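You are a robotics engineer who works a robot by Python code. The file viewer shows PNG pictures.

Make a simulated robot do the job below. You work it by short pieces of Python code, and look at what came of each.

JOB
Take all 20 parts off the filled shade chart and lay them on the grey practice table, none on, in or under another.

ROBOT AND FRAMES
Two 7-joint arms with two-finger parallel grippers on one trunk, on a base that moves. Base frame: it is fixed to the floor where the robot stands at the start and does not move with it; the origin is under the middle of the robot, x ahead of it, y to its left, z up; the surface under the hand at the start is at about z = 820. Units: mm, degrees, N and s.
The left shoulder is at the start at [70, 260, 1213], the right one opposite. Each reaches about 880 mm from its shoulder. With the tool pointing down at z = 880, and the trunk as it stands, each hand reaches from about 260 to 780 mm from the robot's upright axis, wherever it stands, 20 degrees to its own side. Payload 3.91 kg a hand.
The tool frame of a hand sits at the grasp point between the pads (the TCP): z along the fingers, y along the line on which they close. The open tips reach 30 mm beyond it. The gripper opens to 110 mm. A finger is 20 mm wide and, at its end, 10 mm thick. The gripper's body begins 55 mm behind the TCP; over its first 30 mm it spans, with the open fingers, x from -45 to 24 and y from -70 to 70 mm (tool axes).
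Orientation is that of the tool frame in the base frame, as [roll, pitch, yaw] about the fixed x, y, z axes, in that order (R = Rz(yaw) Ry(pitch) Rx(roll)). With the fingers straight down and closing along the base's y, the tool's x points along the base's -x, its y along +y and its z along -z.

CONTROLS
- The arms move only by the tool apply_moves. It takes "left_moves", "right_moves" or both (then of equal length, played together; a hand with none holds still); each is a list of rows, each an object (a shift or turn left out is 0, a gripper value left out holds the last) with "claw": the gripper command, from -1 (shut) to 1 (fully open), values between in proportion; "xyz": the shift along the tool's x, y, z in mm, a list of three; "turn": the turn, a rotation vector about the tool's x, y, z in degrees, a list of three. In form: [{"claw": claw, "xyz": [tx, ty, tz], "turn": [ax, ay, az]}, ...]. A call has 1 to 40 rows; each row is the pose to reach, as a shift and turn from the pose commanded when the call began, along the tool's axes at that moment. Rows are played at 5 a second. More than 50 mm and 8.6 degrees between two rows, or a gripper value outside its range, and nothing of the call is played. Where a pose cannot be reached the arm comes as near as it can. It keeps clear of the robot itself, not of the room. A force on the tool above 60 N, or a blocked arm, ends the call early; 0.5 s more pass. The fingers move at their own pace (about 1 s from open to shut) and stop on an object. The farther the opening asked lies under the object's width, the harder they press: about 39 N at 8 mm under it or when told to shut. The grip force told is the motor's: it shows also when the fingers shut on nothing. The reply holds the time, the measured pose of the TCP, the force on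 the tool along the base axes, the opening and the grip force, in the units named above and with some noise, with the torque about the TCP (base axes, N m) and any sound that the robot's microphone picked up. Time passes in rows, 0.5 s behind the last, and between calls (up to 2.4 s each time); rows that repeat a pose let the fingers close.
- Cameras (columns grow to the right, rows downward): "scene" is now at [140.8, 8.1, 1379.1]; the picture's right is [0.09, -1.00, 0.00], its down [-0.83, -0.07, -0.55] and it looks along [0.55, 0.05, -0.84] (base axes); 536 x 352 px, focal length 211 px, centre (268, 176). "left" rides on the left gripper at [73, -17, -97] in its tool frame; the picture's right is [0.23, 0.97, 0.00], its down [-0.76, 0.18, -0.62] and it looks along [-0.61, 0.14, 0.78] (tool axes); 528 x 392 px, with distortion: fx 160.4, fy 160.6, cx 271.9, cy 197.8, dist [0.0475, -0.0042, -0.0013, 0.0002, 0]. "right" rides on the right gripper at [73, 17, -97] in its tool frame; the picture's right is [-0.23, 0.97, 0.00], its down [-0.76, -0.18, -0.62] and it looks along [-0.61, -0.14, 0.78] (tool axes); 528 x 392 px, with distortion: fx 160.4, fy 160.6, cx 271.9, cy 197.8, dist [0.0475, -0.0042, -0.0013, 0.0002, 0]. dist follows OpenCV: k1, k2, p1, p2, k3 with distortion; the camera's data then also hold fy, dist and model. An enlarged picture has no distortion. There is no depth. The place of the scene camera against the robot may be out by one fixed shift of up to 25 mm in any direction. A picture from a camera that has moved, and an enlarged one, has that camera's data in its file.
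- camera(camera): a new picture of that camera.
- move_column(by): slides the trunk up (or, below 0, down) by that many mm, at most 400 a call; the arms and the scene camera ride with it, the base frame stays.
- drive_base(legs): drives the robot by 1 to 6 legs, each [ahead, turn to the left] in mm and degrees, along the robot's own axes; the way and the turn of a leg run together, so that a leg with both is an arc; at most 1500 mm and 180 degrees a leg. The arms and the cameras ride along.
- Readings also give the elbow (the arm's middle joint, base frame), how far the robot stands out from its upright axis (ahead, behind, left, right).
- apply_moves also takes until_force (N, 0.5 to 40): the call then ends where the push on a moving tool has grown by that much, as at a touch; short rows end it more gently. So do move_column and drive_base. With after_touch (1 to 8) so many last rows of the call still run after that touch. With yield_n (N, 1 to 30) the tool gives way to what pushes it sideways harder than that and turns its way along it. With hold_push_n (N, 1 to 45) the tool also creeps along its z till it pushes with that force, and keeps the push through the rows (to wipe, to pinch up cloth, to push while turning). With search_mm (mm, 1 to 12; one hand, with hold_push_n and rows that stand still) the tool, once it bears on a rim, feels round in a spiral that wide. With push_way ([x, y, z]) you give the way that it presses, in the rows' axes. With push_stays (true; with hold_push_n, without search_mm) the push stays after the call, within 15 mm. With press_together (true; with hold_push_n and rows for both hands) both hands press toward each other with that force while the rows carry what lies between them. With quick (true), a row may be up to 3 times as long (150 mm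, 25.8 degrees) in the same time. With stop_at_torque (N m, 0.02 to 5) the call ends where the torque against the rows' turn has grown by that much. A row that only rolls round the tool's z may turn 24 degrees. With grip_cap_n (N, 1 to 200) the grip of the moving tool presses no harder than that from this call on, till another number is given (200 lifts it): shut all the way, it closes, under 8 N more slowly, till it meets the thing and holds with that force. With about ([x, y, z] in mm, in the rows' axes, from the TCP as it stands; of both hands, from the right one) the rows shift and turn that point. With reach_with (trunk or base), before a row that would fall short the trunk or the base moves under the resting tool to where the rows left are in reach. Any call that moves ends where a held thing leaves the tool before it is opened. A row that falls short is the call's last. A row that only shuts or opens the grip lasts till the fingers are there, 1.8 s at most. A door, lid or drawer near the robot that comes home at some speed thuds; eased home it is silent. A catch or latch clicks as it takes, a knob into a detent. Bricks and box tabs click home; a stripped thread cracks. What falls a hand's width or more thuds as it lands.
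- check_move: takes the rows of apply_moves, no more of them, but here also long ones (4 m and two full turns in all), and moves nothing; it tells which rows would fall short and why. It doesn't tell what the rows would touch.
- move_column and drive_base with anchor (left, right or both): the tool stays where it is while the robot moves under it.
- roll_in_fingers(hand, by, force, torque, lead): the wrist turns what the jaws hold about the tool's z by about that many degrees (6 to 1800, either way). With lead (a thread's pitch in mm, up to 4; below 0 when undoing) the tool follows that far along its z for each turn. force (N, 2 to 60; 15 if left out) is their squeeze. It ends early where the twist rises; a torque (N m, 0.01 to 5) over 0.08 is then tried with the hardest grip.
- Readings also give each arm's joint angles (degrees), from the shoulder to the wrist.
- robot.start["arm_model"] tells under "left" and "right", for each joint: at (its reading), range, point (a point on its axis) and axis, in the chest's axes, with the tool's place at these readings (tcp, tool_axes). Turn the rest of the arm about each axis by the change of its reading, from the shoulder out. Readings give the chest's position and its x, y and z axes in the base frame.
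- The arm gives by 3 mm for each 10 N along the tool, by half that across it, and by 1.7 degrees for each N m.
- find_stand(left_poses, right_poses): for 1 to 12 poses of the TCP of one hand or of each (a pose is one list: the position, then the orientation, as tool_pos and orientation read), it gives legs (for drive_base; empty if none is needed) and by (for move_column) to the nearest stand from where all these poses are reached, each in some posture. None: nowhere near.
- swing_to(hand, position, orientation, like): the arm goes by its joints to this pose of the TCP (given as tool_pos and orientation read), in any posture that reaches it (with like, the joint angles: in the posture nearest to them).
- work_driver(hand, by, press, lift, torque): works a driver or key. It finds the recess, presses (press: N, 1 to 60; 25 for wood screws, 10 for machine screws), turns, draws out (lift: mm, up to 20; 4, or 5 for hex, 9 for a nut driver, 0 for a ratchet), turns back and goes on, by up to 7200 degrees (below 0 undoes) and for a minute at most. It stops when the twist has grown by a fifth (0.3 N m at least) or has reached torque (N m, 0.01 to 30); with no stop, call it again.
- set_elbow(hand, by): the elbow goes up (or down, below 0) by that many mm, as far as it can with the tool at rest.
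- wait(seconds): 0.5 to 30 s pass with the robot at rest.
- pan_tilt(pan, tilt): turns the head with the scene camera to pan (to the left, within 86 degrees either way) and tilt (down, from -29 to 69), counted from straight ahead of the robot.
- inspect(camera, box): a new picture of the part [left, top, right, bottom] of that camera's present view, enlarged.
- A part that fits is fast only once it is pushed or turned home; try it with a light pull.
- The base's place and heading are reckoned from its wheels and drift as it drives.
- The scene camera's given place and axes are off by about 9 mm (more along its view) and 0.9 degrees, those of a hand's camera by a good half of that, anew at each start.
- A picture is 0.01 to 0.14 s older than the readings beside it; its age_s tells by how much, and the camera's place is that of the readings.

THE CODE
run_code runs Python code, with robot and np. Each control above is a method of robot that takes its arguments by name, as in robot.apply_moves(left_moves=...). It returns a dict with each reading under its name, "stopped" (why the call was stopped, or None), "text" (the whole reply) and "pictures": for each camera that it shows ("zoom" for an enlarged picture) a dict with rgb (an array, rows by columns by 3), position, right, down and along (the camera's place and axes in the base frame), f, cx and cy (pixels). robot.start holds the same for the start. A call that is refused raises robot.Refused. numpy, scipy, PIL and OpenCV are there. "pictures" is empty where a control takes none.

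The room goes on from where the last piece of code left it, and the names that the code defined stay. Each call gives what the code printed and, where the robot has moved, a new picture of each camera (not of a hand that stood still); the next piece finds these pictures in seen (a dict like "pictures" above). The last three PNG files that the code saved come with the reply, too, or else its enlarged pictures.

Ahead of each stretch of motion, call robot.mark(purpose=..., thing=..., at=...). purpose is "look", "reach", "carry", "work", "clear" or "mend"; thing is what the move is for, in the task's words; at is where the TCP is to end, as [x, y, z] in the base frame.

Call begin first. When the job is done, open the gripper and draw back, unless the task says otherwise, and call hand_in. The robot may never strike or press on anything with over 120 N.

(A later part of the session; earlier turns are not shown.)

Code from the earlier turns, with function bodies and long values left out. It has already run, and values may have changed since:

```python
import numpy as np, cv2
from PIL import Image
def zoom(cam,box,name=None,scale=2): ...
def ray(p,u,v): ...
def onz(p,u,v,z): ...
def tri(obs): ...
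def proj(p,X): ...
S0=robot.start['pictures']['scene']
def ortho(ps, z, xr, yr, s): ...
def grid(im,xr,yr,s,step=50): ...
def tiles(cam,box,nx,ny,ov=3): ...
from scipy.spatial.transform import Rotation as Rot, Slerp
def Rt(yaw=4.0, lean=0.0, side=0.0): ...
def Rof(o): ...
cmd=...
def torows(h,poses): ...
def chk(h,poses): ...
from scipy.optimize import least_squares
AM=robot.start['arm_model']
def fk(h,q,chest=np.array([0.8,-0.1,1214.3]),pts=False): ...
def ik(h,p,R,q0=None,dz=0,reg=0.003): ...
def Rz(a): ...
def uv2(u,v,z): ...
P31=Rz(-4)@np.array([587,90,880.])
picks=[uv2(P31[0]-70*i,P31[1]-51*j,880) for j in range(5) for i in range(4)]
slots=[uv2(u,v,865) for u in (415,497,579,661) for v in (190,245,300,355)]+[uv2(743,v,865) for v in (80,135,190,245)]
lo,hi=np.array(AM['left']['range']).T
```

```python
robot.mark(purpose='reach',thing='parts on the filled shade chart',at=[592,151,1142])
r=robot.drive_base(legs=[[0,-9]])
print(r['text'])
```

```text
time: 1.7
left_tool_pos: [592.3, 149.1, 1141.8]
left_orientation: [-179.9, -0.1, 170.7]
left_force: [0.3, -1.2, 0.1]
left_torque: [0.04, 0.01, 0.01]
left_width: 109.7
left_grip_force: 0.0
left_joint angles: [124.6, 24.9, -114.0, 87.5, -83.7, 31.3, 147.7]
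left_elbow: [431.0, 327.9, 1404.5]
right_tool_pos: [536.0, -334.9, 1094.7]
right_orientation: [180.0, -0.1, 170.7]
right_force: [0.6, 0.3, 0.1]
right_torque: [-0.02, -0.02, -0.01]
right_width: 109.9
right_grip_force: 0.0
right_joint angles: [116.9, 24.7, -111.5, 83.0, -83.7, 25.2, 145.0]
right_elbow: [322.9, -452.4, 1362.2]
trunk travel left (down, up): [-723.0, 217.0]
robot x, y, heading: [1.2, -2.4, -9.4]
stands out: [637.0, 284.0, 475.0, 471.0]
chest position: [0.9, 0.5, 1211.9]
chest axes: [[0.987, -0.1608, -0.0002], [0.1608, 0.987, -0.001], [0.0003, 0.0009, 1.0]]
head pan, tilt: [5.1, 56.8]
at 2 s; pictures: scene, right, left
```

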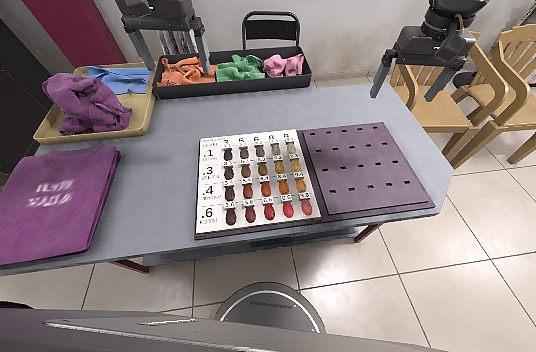

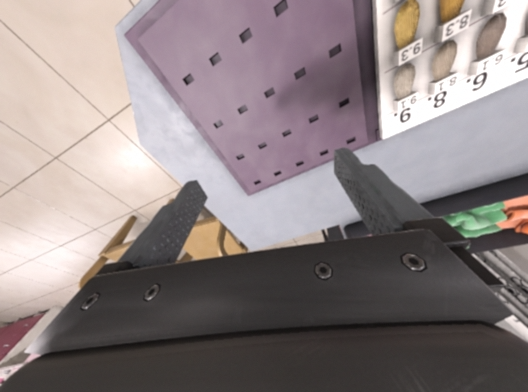

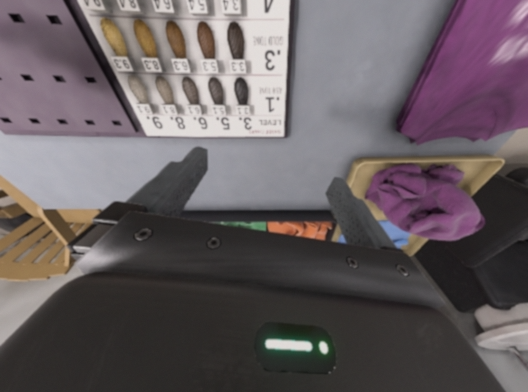

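```python
last=r
for h in cmd: cmd[h]['p']=np.array(r[h+'_tool_pos'],float); cmd[h]['R']=Rof(r[h+'_orientation'])
TL2=tiles('left',[60,0,310,150],3,2); TR2=tiles('right',[350,0,528,160],2,2); TS2=tiles('scene',[185,120,335,245],2,2)
xr,yr=(440,700),(-200,200)
Image.fromarray(np.hstack([grid(ortho(TL2,864,xr,yr,2),xr,yr,2),grid(ortho(TS2,864,xr,yr,2),xr,yr,2)])).save('z0.png')
def RG(yaw=4.0,lean=0.0): return Rt(yaw,lean)@Rz(180)
def sm(t): return t*t*(3-2*t)
def trap(t,a=0.2):
    t=np.clip(t,0,1);v=1/(1-a)
    return np.where(t<a,v*t*t/(2*a),np.where(t>1-a,1-v*(1-t)**2/(2*a),v*(t-a/2)))
def line(h,p1,R1,w1,n,prof=sm):
    p0,R0,w0=cmd[h]['p'],cmd[h]['R'],cmd[h]['w'];sl=Slerp([0,1],Rot.from_matrix([R0,R1]));out=[]
    for i in range(1,n+1):
        s=float(prof(i/n));out.append((p0+(np.array(p1)-p0)*s,sl(min(1,s)).as_matrix(),None if w1 is None else w1))
    return out
def play(h,poses,**kw):
    global last
    r=robot.apply_moves(**{h+'_moves':torows(h,poses)},**kw);last=r
    if r['stopped']:
        cmd[h]['p']=np.array(r[h+'_tool_pos'],float);cmd[h]['R']=Rof(r[h+'_orientation'])
    else:
        cmd[h]['p']=np.array(poses[-1][0],float);cmd[h]['R']=poses[-1][1]
    for _,_,w in poses:
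        if w is not None: cmd[h]['w']=w
    return r
def show(r,h='left',tag=''):
    print(tag,'t',r['time'],'pos',r[h+'_tool_pos'],'cmd',cmd[h]['p'],'ori',r[h+'_orientation'],'F',r[h+'_force'],'w',r[h+'_width'],'g',r[h+'_grip_force'],'stop',r['stopped'])
ps=line('left',[587,90,925],RG(),42,26,trap)
print(chk('left',ps))
```

```text
every row is in reach
at 2 s; pictures: scene, z0.png
```

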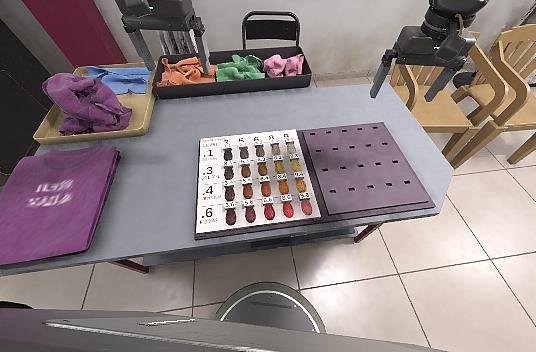

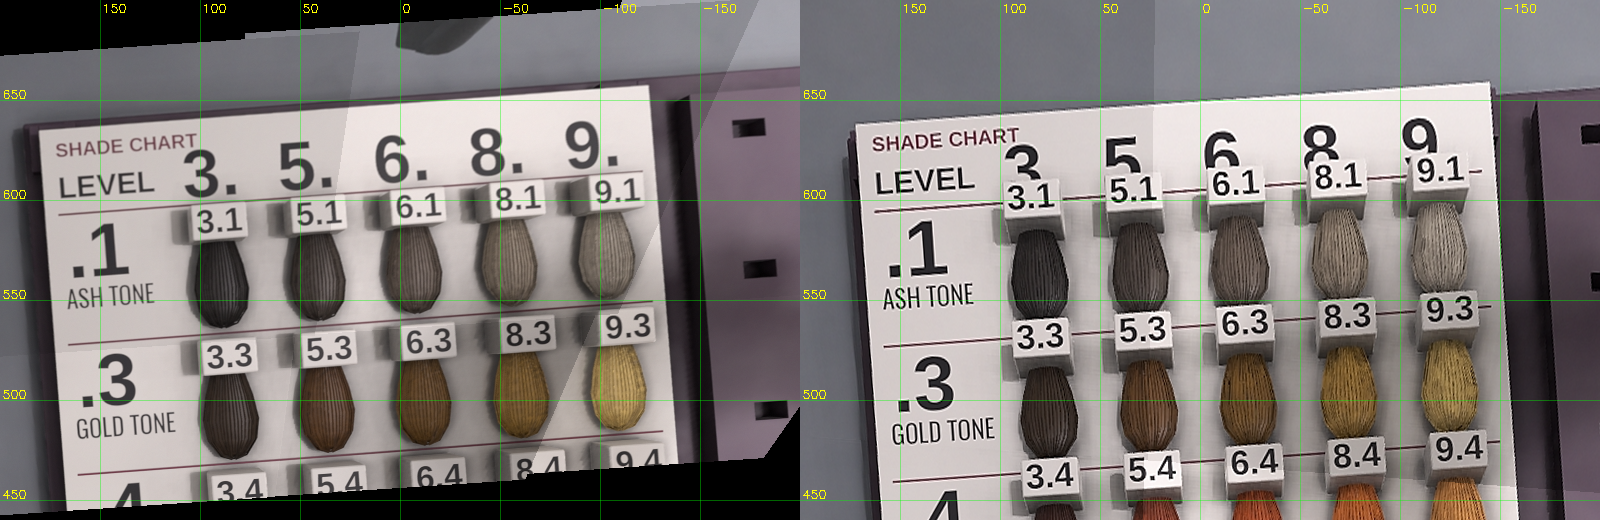

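```python
robot.mark(purpose='reach',thing='part 3.1 on the shade chart',at=[589,90,880])
r=play('left',line('left',[589,90,925],RG(4.2),42,26,trap));print(r['text'])
TL3=tiles('left',[0,0,528,260],5,3)
H3=r['pictures'].get('left')
xr,yr=(300,700),(-200,200)
Image.fromarray(grid(ortho(TL3,864,xr,yr,3),xr,yr,3)).save('z0.png')
z3=zoom('left',[190,90,350,230],'z1.png')
```

```text
time: 7.2
left_tool_pos: [589.4, 90.7, 925.1]
left_orientation: [180.0, 0.1, 4.3]
left_force: [0.0, -0.9, -0.1]
left_torque: [0.0, 0.02, 0.01]
left_width: 42.3
left_grip_force: 0.0
left_joint angles: [106.3, 17.0, -126.7, 90.2, -58.2, 15.6, -3.8]
left_elbow: [481.4, 274.6, 1299.1]
right_tool_pos: [535.7, -334.8, 1093.6]
right_orientation: [180.0, -0.1, 170.7]
right_force: [0.6, -0.4, 0.0]
right_torque: [0.01, -0.02, -0.02]
right_width: 109.9
right_grip_force: 0.1
right_joint angles: [116.8, 24.8, -111.5, 83.1, -83.6, 25.2, 145.1]
right_elbow: [322.9, -452.4, 1362.2]
left joints allow a turn about the tool's z of: [170.0, -180.0]
trunk travel left (down, up): [-723.0, 217.0]
robot x, y, heading: [1.2, -2.4, -9.4]
stands out: [663.0, 284.0, 426.0, 473.0]
chest position: [-0.2, 0.6, 1214.1]
chest axes: [[0.987, -0.1608, -0.0002], [0.1608, 0.987, -0.0002], [0.0003, 0.0001, 1.0]]
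head pan, tilt: [5.1, 56.8]
at 7 s; pictures: scene, left, z0.png, z1.png
```

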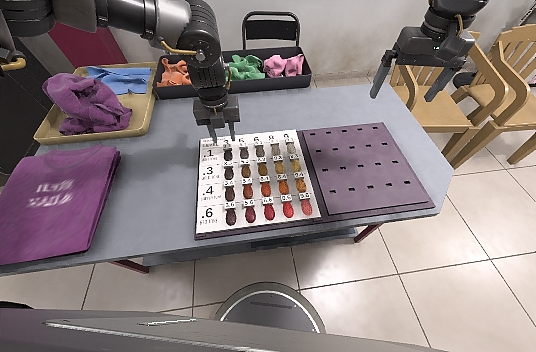

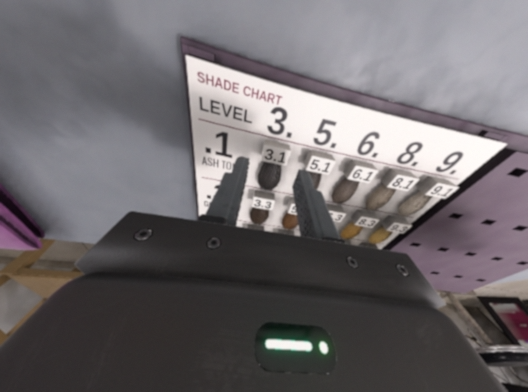

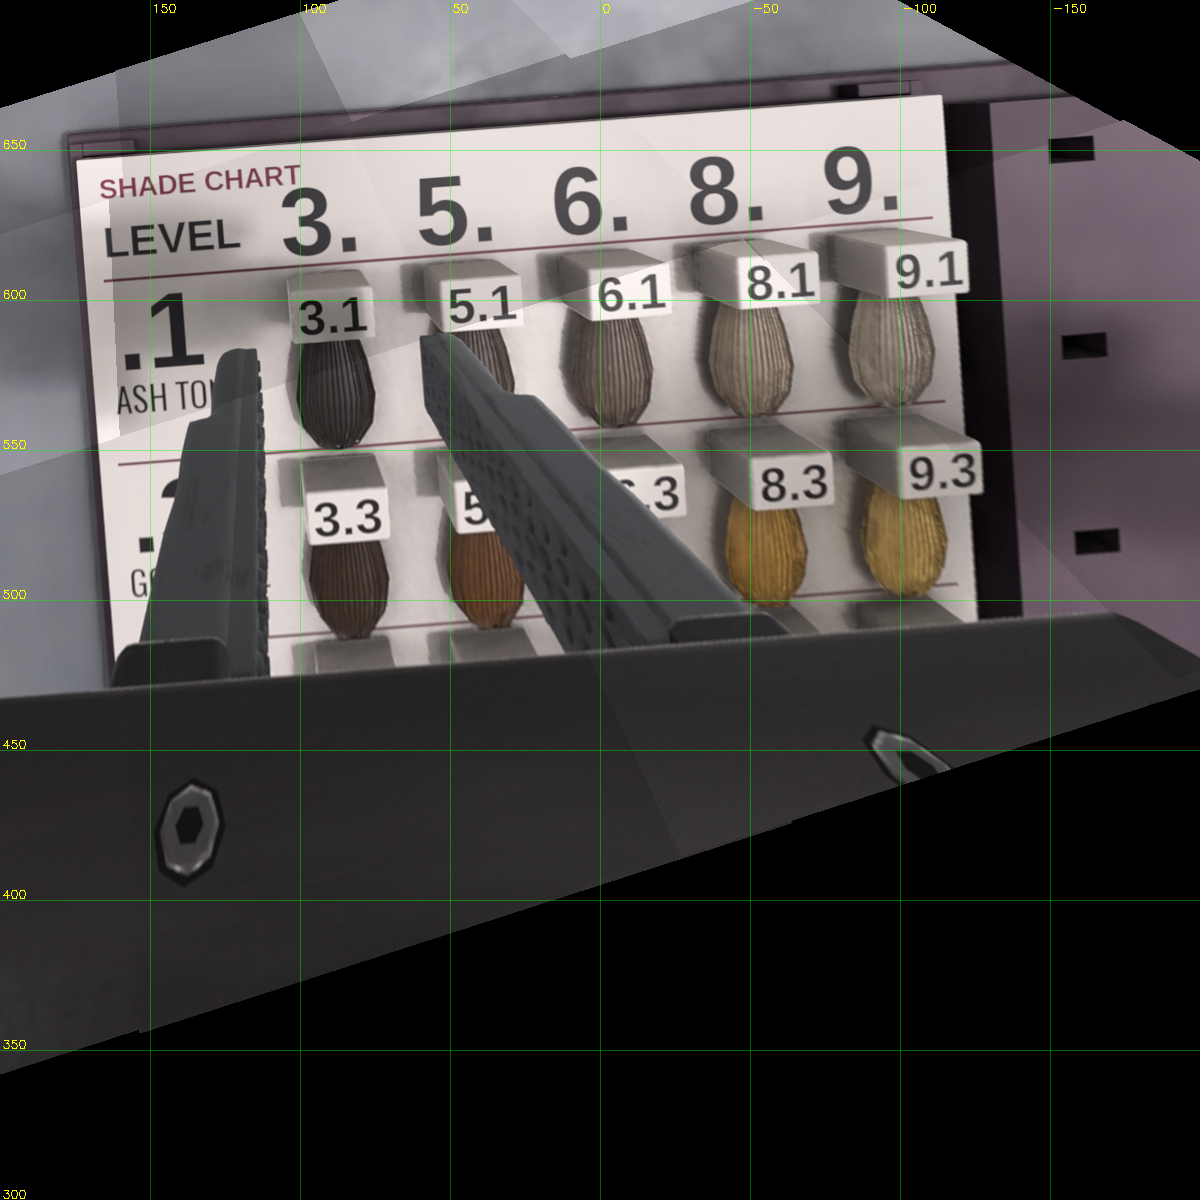

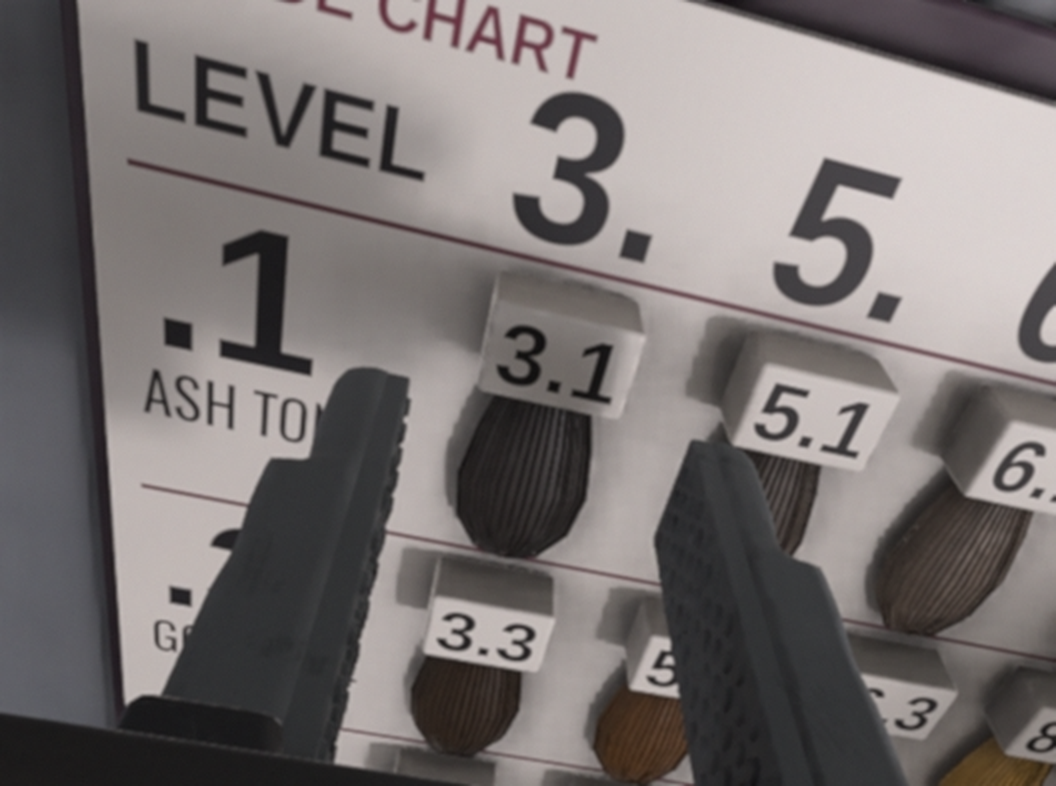

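```python
r3=r; r2pose=(np.array([592.3,149.1,1141.8]),Rof([-179.9,-0.1,170.7]))
p3=np.array(r3['left_tool_pos']);R3=Rof(r3['left_orientation'])
for uv in [(409,378),(692,441),(655,540)]:
    X=onz(z3,uv[0]/2,uv[1]/2,p3[2]-30);print('finger',R3.T@(X-p3))
print('cam in tool',R3.T@(z3['position']-p3), [t['position'] for t in TL3[:3]])
xr,yr=(500,690),(-140,200)
ims=[ortho(T,864,xr,yr,4) for T in (TL2,TL3)]
Image.fromarray(np.vstack([grid(i,xr,yr,4) for i in ims])).save('z0.png')
zs=zoom('scene',[195,112,255,168],'z1.png')
print(proj(zs,[p3+R3@np.array([x,y,30]) for x in(-10,10) for y in (-21,21)])*2)
```

```text
finger [ 11.4 -23.   30. ]
finger [11.2 21.2 30. ]
finger [-7.9 21.3 30. ]
cam in tool [ 72.9 -17.7 -96.5] [array([ 660.9,  113.8, 1021.5]), array([ 660.9,  113.8, 1021.5]), array([ 660.9,  113.8, 1021.5])]
[[426.4 421.5]
 [601.4 402.2]
 [425.2 360.3]
 [597.4 341.7]]
at 7 s; pictures: z0.png, z1.png
```

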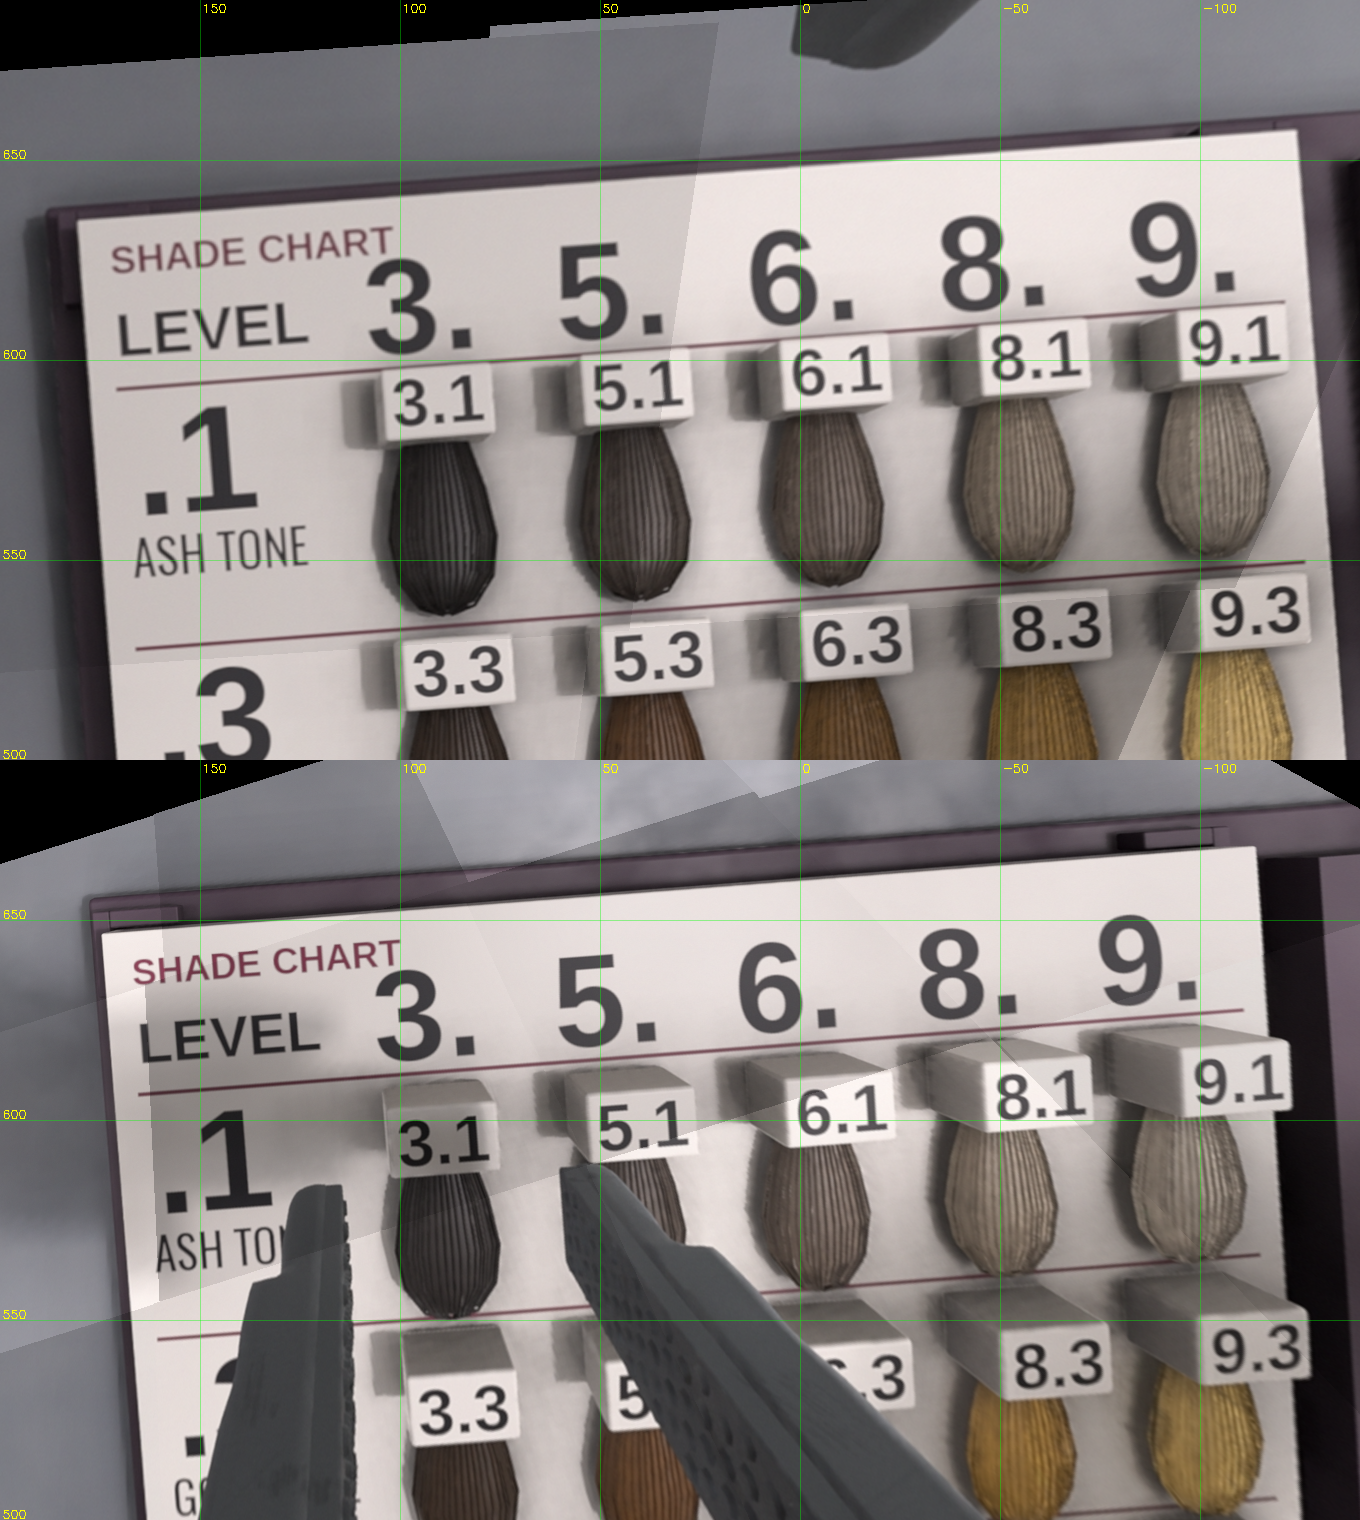

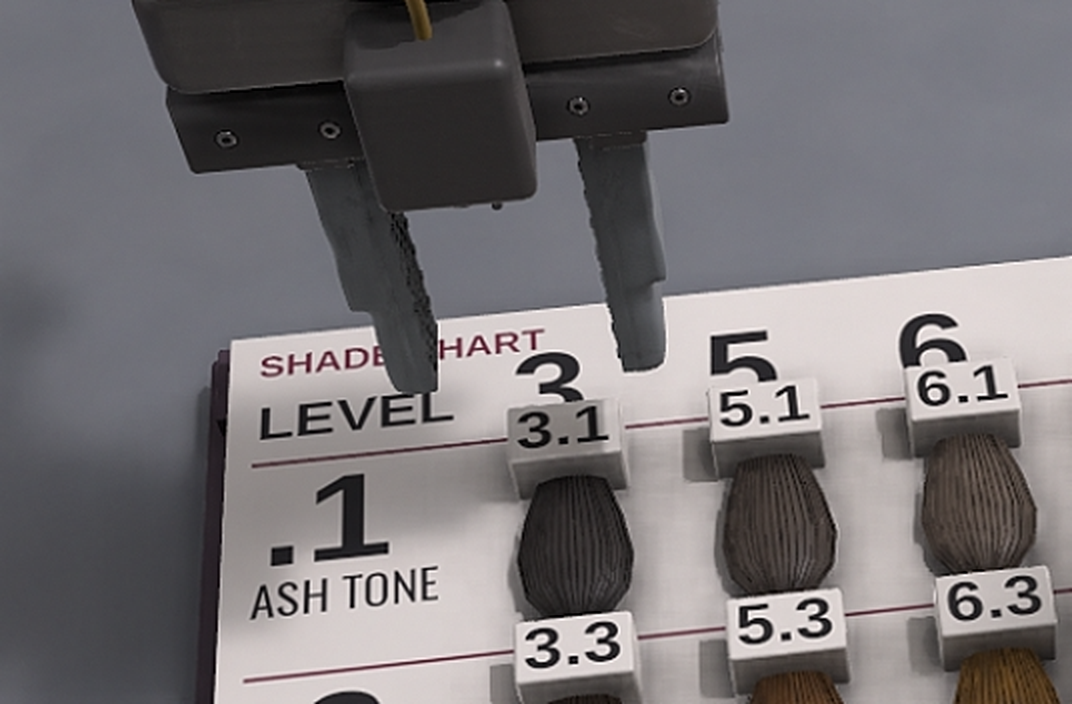

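```python
robot.mark(purpose='reach',thing='part 3.1 on the shade chart',at=[592.5,89,878])
r=play('left',line('left',[592.2,88.5,878],RG(4.2),42,6),until_force=5);show(r)
z4=zoom('left',[190,90,350,230],'z0.png')
if not r['stopped']:
    r=play('left',[(cmd['left']['p'],cmd['left']['R'],16)]);show(r)
    z5=zoom('left',[190,90,350,230],'z1.png')
    s5=zoom('scene',[195,112,255,168],'z2.png')
```

```text
t 9.6 pos [591.9, 87.9, 878.8] cmd [592.2  88.5 878. ] ori [180.0, 0.1, 4.4] F [0.0, 0.6, 0.6] w 42.3 g 0.0 stop None
 t 10.3 pos [592.1, 87.7, 878.6] cmd [592.2  88.5 878. ] ori [-180.0, 0.2, 4.0] F [-0.1, 0.3, 0.1] w 26.9 g 38.9 stop None
at 10 s; pictures: scene, left, z0.png, z1.png, z2.png
```

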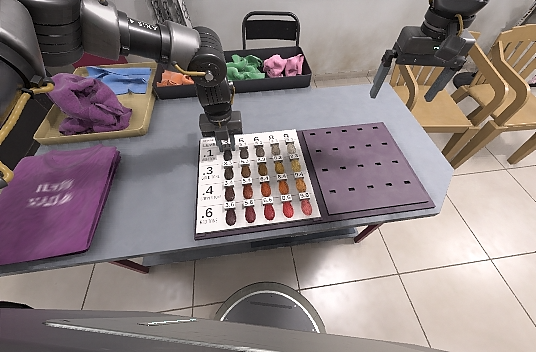

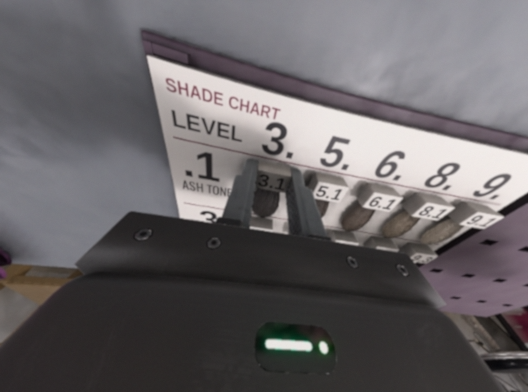

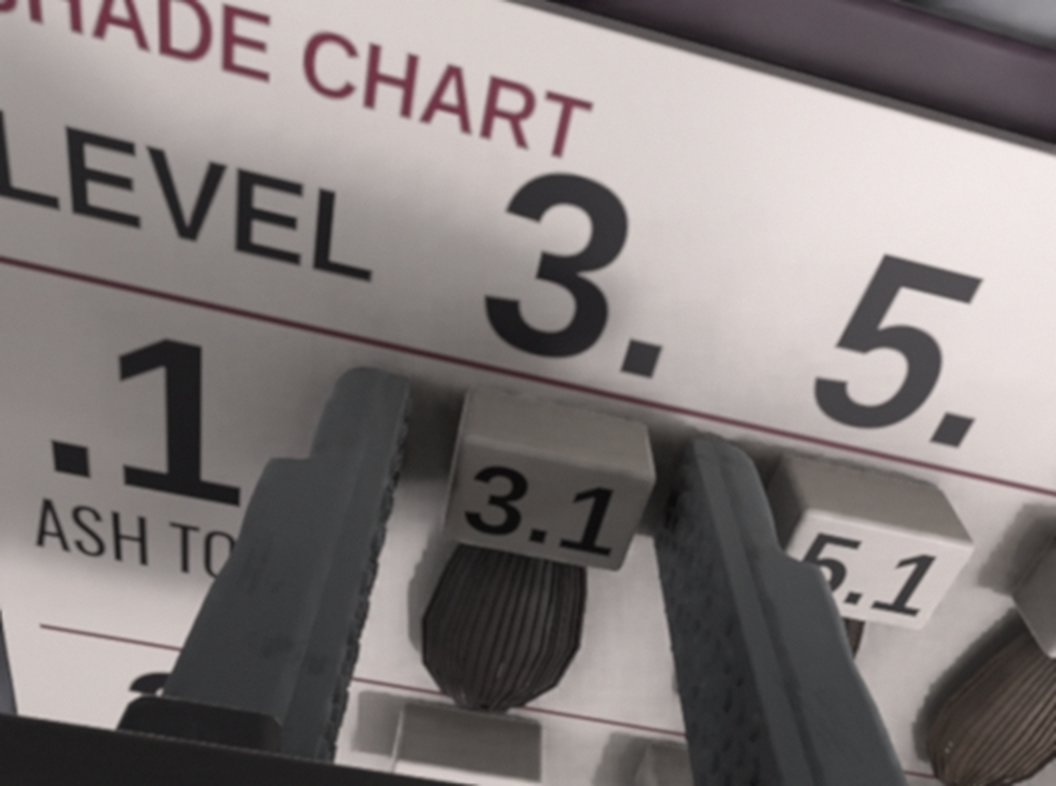

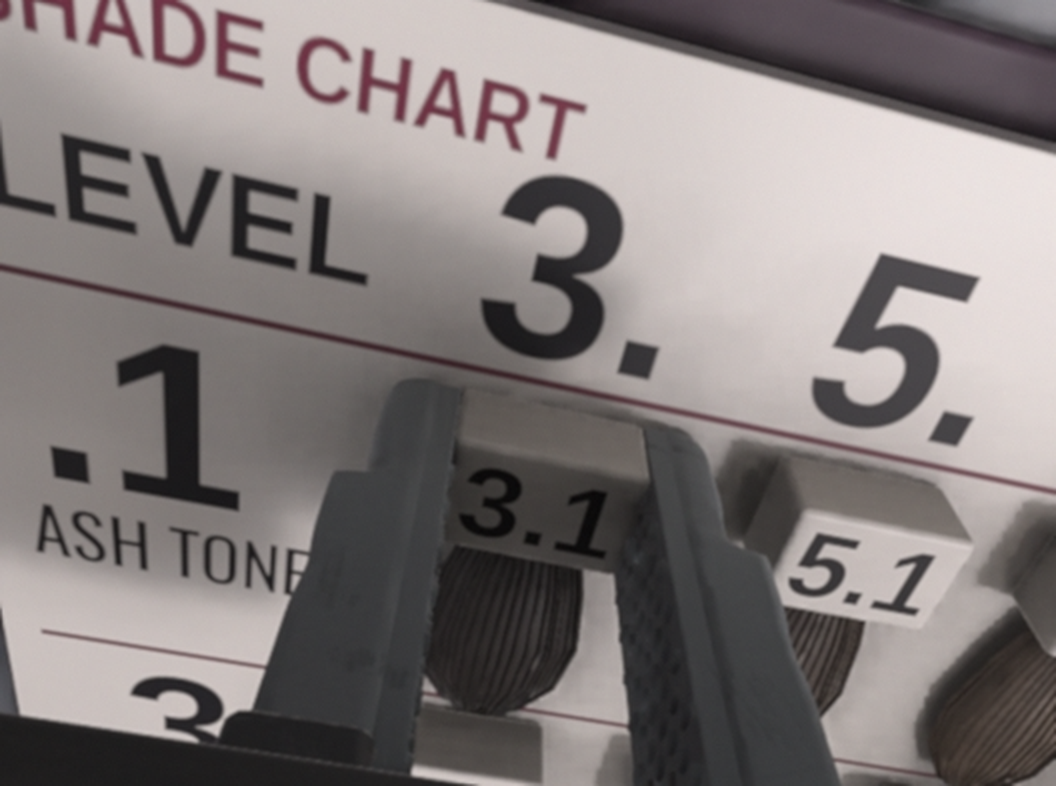

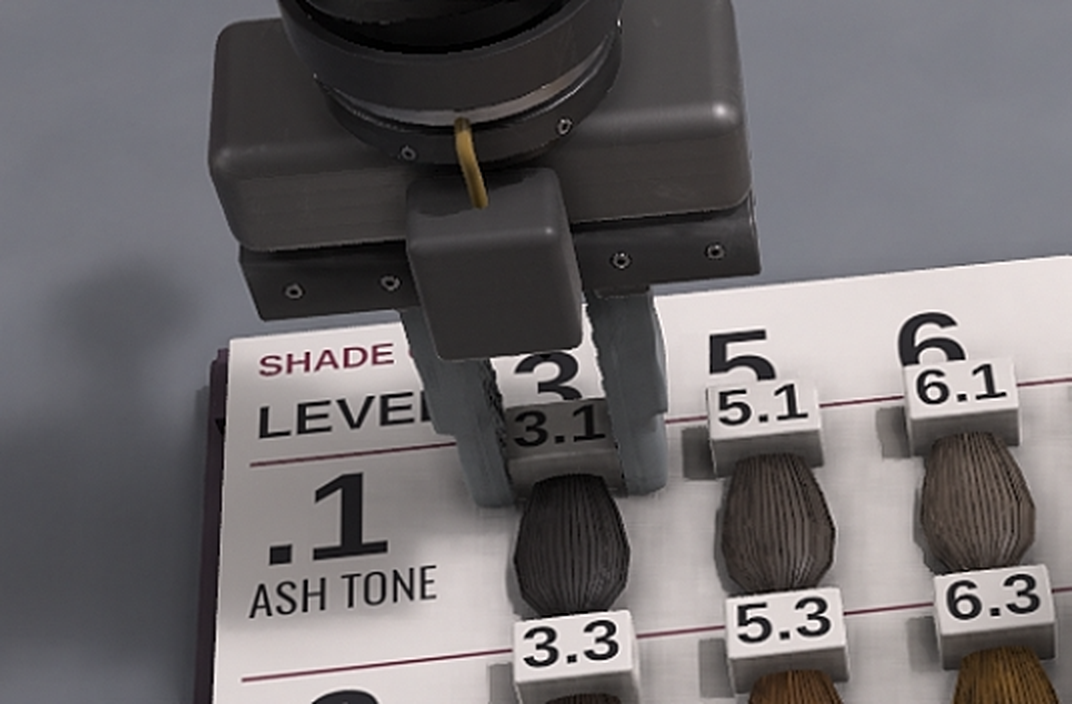

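```python
robot.mark(purpose='work',thing='part 3.1, pulled off the shade chart',at=[592.2,88.5,915])
r=play('left',line('left',[592.2,88.5,885],RG(4.2),None,3),until_force=8);show(r);print(r['text'])
z6=zoom('left',[190,90,350,230],'z0.png')
s6=zoom('scene',[195,112,255,168],'z1.png')
```

```text
t 11.2 pos [592.9, 87.7, 885.1] cmd [592.2  88.5 885. ] ori [-179.9, 0.2, 4.0] F [-0.5, -0.7, -0.2] w 26.9 g 39.5 stop None
time: 11.2
left_tool_pos: [592.9, 87.7, 885.1]
left_orientation: [-179.9, 0.2, 4.0]
left_force: [-0.5, -0.7, -0.2]
left_torque: [-0.01, -0.01, 0.02]
left_width: 26.9
left_grip_force: 39.5
left_joint angles: [100.3, 16.7, -124.7, 86.5, -58.9, 11.8, -6.7]
left_elbow: [487.2, 271.8, 1262.1]
right_tool_pos: [535.5, -335.0, 1093.7]
right_orientation: [180.0, 0.0, 170.7]
right_force: [0.1, -1.2, 0.4]
right_torque: [-0.01, 0.01, 0.0]
right_width: 109.9
right_grip_force: 0.0
right_joint angles: [116.9, 24.7, -111.5, 83.0, -83.7, 25.2, 145.1]
right_elbow: [322.9, -452.4, 1362.2]
left joints allow a turn about the tool's z of: [170.0, -180.0]
trunk travel left (down, up): [-723.0, 217.0]
robot x, y, heading: [1.2, -2.4, -9.4]
stands out: [665.0, 284.0, 425.0, 473.0]
chest position: [-0.5, 0.3, 1213.7]
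chest axes: [[0.987, -0.1608, -0.0001], [0.1608, 0.987, 0.0001], [0.0001, -0.0001, 1.0]]
head pan, tilt: [5.1, 56.8]
at 11 s; pictures: scene, left, z0.png, z1.png
```

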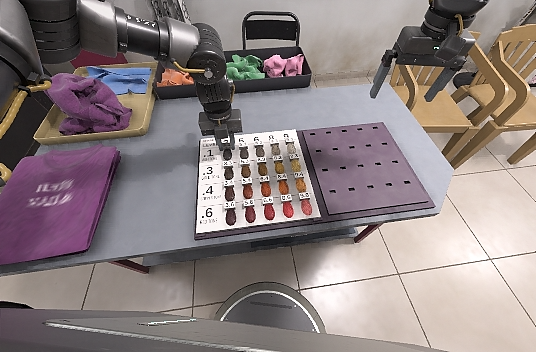

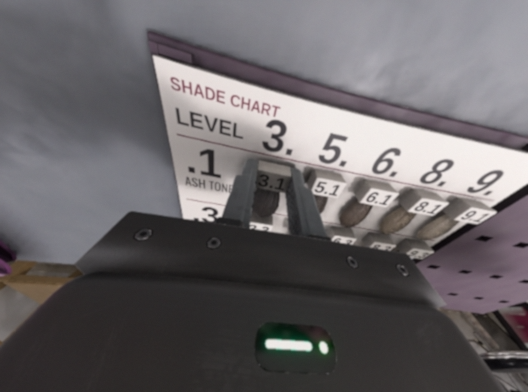

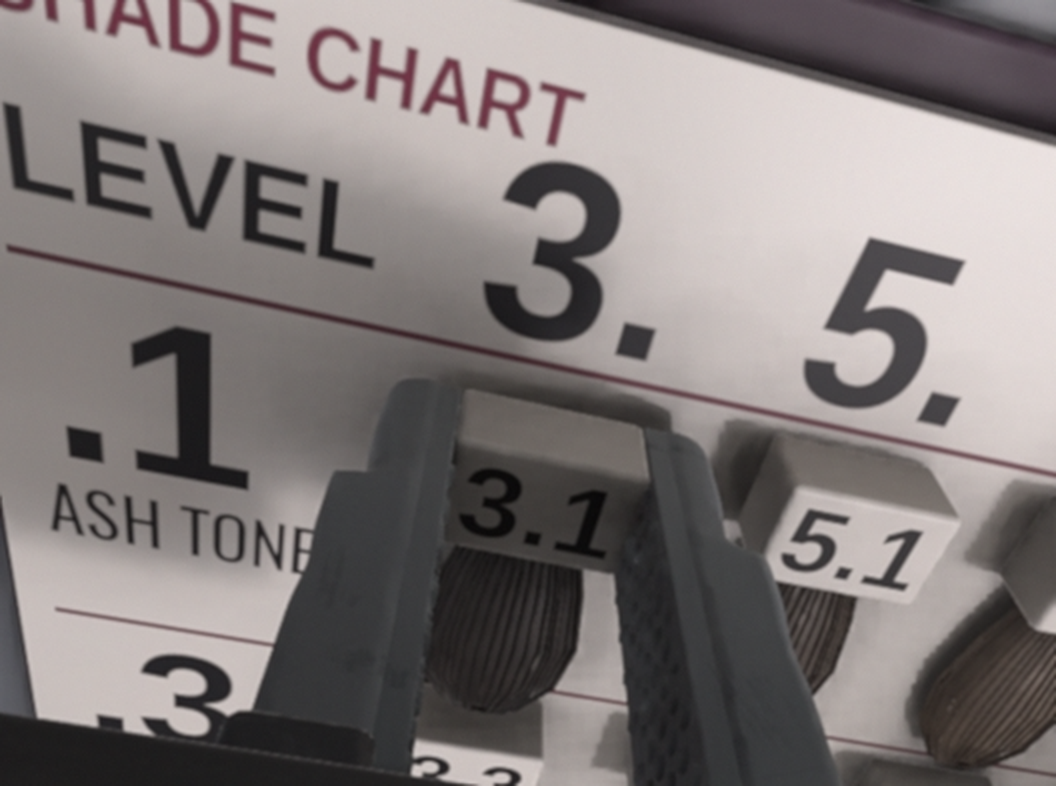

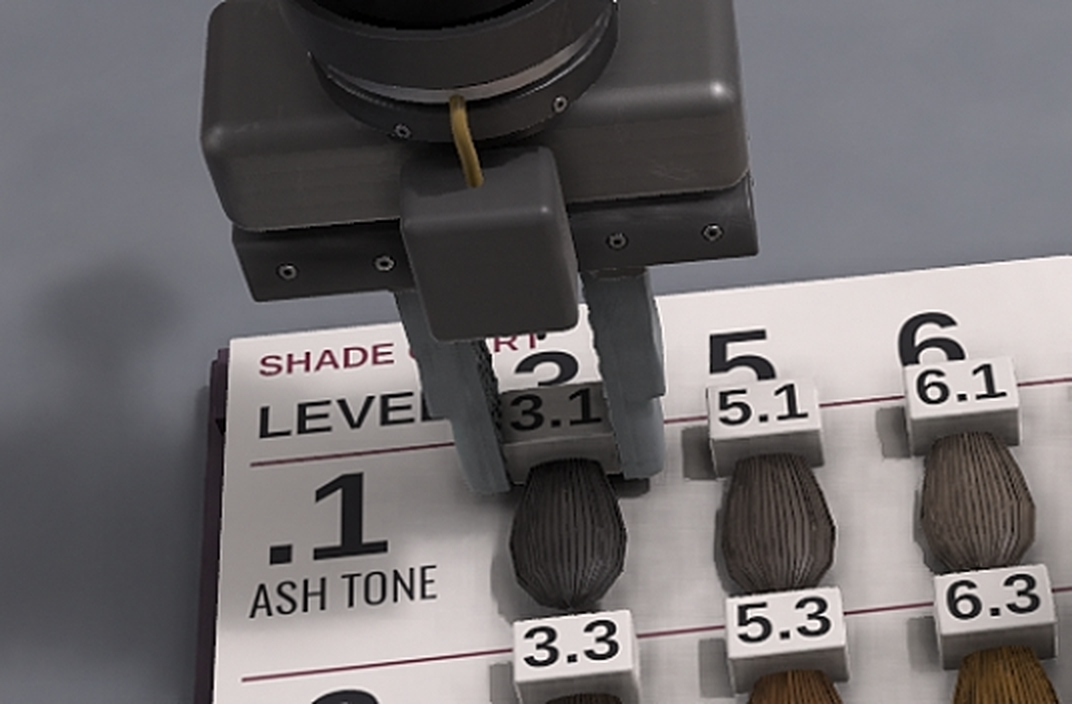

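```python
zr=zoom('right',[255,0,325,100],None)
im=np.clip((zr['rgb']/255.)**0.55*255,0,255).astype(np.uint8);Image.fromarray(im).resize((1056,786),Image.LANCZOS).save('z0.png')
zl=zoom('left',[400,185,510,260],'z1.png')
YAW=4.2
def U(u,v,z): return Rz(YAW)@np.array([u,v,z],float)
G0=Rz(-YAW)@np.array([592.2,88.2,878.]);print(G0)
names=[f'{l}.{t}' for l in (3,5,6,8,9) for t in (1,3,4,6)]
pick={n:U(G0[0]-68*(k%4),G0[1]-50*(k//4),879) for k,n in enumerate(names)}
slot_uv=[(u,v) for v in (350,296,242,188) for u in (686,610,534,458)]+[(762,v) for v in (242,188,134,80)]
slot=dict(zip(names,slot_uv))
def place_pose(n,ztip,lean):
    R=RG(YAW,lean);return U(*slot[n],ztip)-30*R[:,2],R
q0=np.array([100,17,-125,86,-59,12,-7.])
for n in ['3.1','3.6','5.6','6.6','8.6','9.1','9.6']:
    for zt,ln in((833,16),(862,16),(890,16),(890,8)):
        p,R=place_pose(n,zt,ln);q,e,el=ik('left',Rz(9.25)@p,Rz(9.25)@R,q0);print(n,zt,ln,p,q,round(e,1),np.minimum(q-lo,hi-q).min().round(1))
```

```text
[597.1  44.6 878. ]
3.1 833 16 [650.3 398.7 861.8] [ 102.3   51.9 -135.6   85.8  -43.9   -1.9  -41.7] 0.0 11.4
3.1 862 16 [650.3 398.7 890.8] [ 106.7   52.5 -136.2   87.8  -46.9   -0.7  -41.2] 0.0 10.8
3.1 890 16 [650.3 398.7 918.8] [ 109.8   53.5 -134.4   89.   -51.2    0.1  -41.4] 0.0 12.6
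3.1 890 8 [654.4 399.  919.7] [ 109.1   48.2 -136.2   80.2  -54.7   11.9  -43.6] 0.0 10.8
3.6 833 16 [422.9 382.  861.8] [ 102.7   75.9 -132.   133.1  -57.7  -31.7  -27.6] 0.0 10.9
3.6 862 16 [422.9 382.  890.8] [ 107.2   77.2 -129.1  136.1  -65.   -28.   -23.4] 0.0 7.9
3.6 890 16 [422.9 382.  918.8] [ 111.5   78.1 -126.1  138.8  -71.4  -23.4  -19.7] 0.0 5.2
3.6 890 8 [427.  382.3 919.7] [ 114.2   74.6 -128.1  133.3  -72.1  -12.8  -21.2] 0.0 10.7
5.6 833 16 [426.8 328.1 861.8] [ 101.9   62.3 -134.6  136.1  -57.8  -35.3  -11.5] 0.0 7.9
5.6 862 16 [426.8 328.1 890.8] [ 107.3   62.8 -133.7  139.3  -62.8  -31.4   -7.4] 0.0 4.7
5.6 890 16 [426.8 328.1 918.8] [ 112.5   63.4 -132.5  142.1  -67.2  -26.8   -4. ] 0.0 1.9
5.6 890 8 [430.9 328.4 919.7] [ 114.2   62.4 -132.3  136.4  -66.7  -14.7   -8.2] 0.0 7.6
6.6 833 16 [430.8 274.3 861.8] [ 100.4   48.3 -134.4  137.4  -59.7  -36.7    4.4] 0.0 6.6
6.6 862 16 [430.8 274.3 890.8] [ 105.9   48.3 -134.4  140.6  -62.5  -32.8    8. ] 0.0 3.4
6.6 890 16 [430.8 274.3 918.8] [ 111.3   48.4 -134.1  143.3  -64.6  -28.4   10.7] 0.0 0.7
6.6 890 8 [434.9 274.6 919.7] [ 112.4   50.3 -132.3  137.6  -63.3  -15.7    3.7] 0.0 6.4
8.6 833 16 [434.8 220.4 861.8] [  99.6   35.4 -133.3  136.6  -61.9  -35.6   18. ] 0.0 7.4
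8.6 862 16 [434.8 220.4 890.8] [ 105.1   34.9 -133.7  139.8  -62.7  -31.9   20.8] 0.0 4.2
8.6 890 16 [434.8 220.4 918.8] [ 110.1   35.1 -133.   142.4  -63.7  -27.6   22.9] 0.0 1.6
8.6 890 8 [438.8 220.7 919.7] [ 110.6   39.2 -130.2  136.8  -61.9  -15.3   13.8] 0.0 7.2
9.1 833 16 [734.  296.6 861.8] [  97.2   31.8 -135.2   66.2  -43.4    8.3  -35. ] 0.0 11.8
9.1 862 16 [734.  296.6 890.8] [ 100.2   32.8 -133.7   68.2  -46.8    8.6  -35.5] 0.0 13.3
9.1 890 16 [734.  296.6 918.8] [ 103.8   33.2 -134.3   69.9  -48.6    9.9  -35. ] 0.0 12.7
9.1 890 8 [738.1 296.9 919.7] [ 101.    27.9 -134.3   56.5  -54.9   23.1  -41.6] 0.0 12.7
9.6 833 16 [745.8 135.  861.8] [  94.    12.7 -132.2   56.4  -48.5   10.5  -24.4] 0.0 14.8
9.6 862 16 [745.8 135.  890.8] [  97.5   13.4 -132.3   59.1  -50.    11.5  -23.5] 0.0 14.7
9.6 890 16 [745.8 135.  918.8] [ 101.    13.6 -133.2   61.3  -50.9   13.3  -22.4] 0.0 13.8
9.6 890 8 [749.9 135.3 919.7] [  98.2    8.4 -135.9   46.   -55.3   28.9  -29.9] 0.0 11.1
at 11 s; pictures: z0.png, z1.png
```

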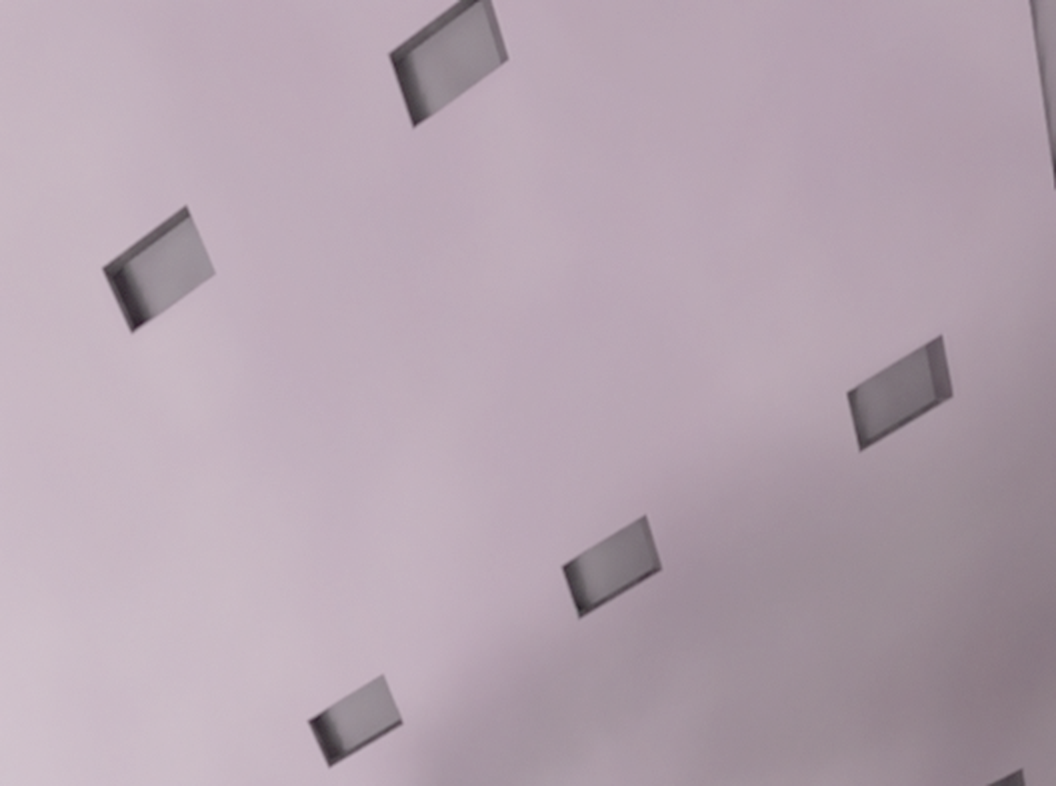

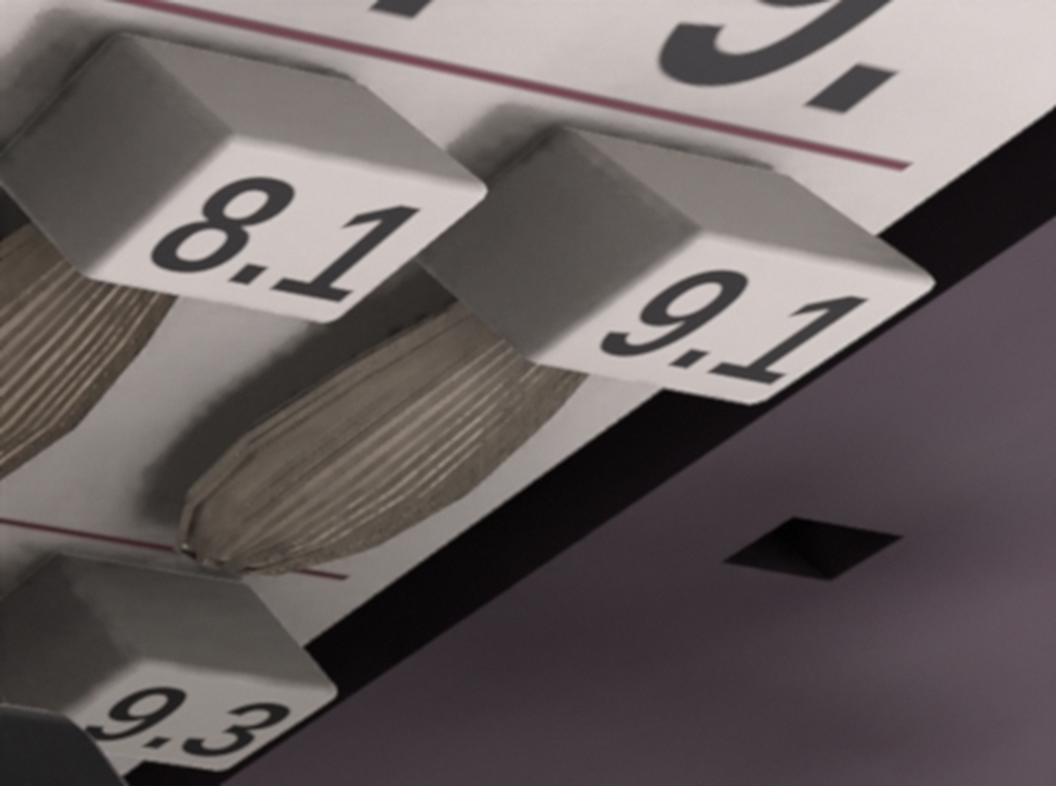

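```python
def ss(t): t=np.clip(t,0,1);return t*t*(3-2*t)
def arc(h,p1,R1,ztop,w=None,t_up=1.0,t0=0.55,t_dn=1.0,t1=0.55,v=165.,wdelay=0):
    """finger-tip path: rise, cross, sink, with rounded corners"""
    p0,R0=cmd[h]['p'],cmd[h]['R'];a=p0+30*R0[:,2];b=np.array(p1)+30*R1[:,2]
    D=np.linalg.norm((b-a)[:2]);Tl=max(D/v,1.0)
    n=int(np.ceil((t0+Tl+t1)/0.2));T=n*0.2;Tl=T-t0-t1
    sl=Slerp([0,1],Rot.from_matrix([R0,R1]));out=[]
    for i in range(1,n+1):
        t=i*0.2;s=float(trap((t-t0)/Tl,0.28));s=min(max(s,0),1)
        q=a+(b-a)*s;q[2]=a[2]+(ztop-a[2])*ss(t/t_up)+(b[2]-ztop)*ss((t-(T-t_dn))/t_dn)
        R=sl(s).as_matrix();out.append((q-30*R[:,2],R,w if t>=wdelay else None))
    return out
n='3.1';LEAN=15
p,R=place_pose(n,850,LEAN)
ps=arc('left',p,R,895,t_dn=0.9,t1=0.35)
print(chk('left',ps))
robot.mark(purpose='carry',thing='part 3.1, to the grey practice table',at=[float(v) for v in place_pose(n,835,LEAN)[0]])
r=play('left',ps);show(r)
z7=zoom('left',[190,90,350,230],'z0.png')
if not r['stopped']:
    p,R=place_pose(n,824,LEAN)
    r=play('left',line('left',p,R,None,10,lambda t:t),until_force=2.5);show(r)
    z8=zoom('left',[190,90,350,230],'z1.png')
    c_=proj(r['pictures']['scene'] if 'scene' in r['pictures'] else seen['scene'],U(*slot[n],835))[0];print(c_)
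    s8=zoom('scene',[int(c_[0]-36),int(c_[1]-22),int(c_[0]+36),int(c_[1]+26)],'z2.png')
```

```text
every row is in reach
 t 14.6 pos [650.0, 398.0, 878.4] cmd [650.8 398.7 879. ] ori [-179.7, -15.0, 4.1] F [0.4, 1.0, 0.1] w 26.9 g 39.0 stop None
 t 17.0 pos [651.5, 399.0, 859.9] cmd [651.5 399.  859.9] ori [-179.8, -14.9, 4.1] F [-0.4, -1.2, 0.6] w 26.9 g 38.9 stop stopped in row 10 (left hand): the force on the tool changed by as much as was asked; the commanded pose now lies on the row's line, as far along as the tool got
[136.3 143.9]
at 17 s; pictures: scene, left, z0.png, z1.png, z2.png
```

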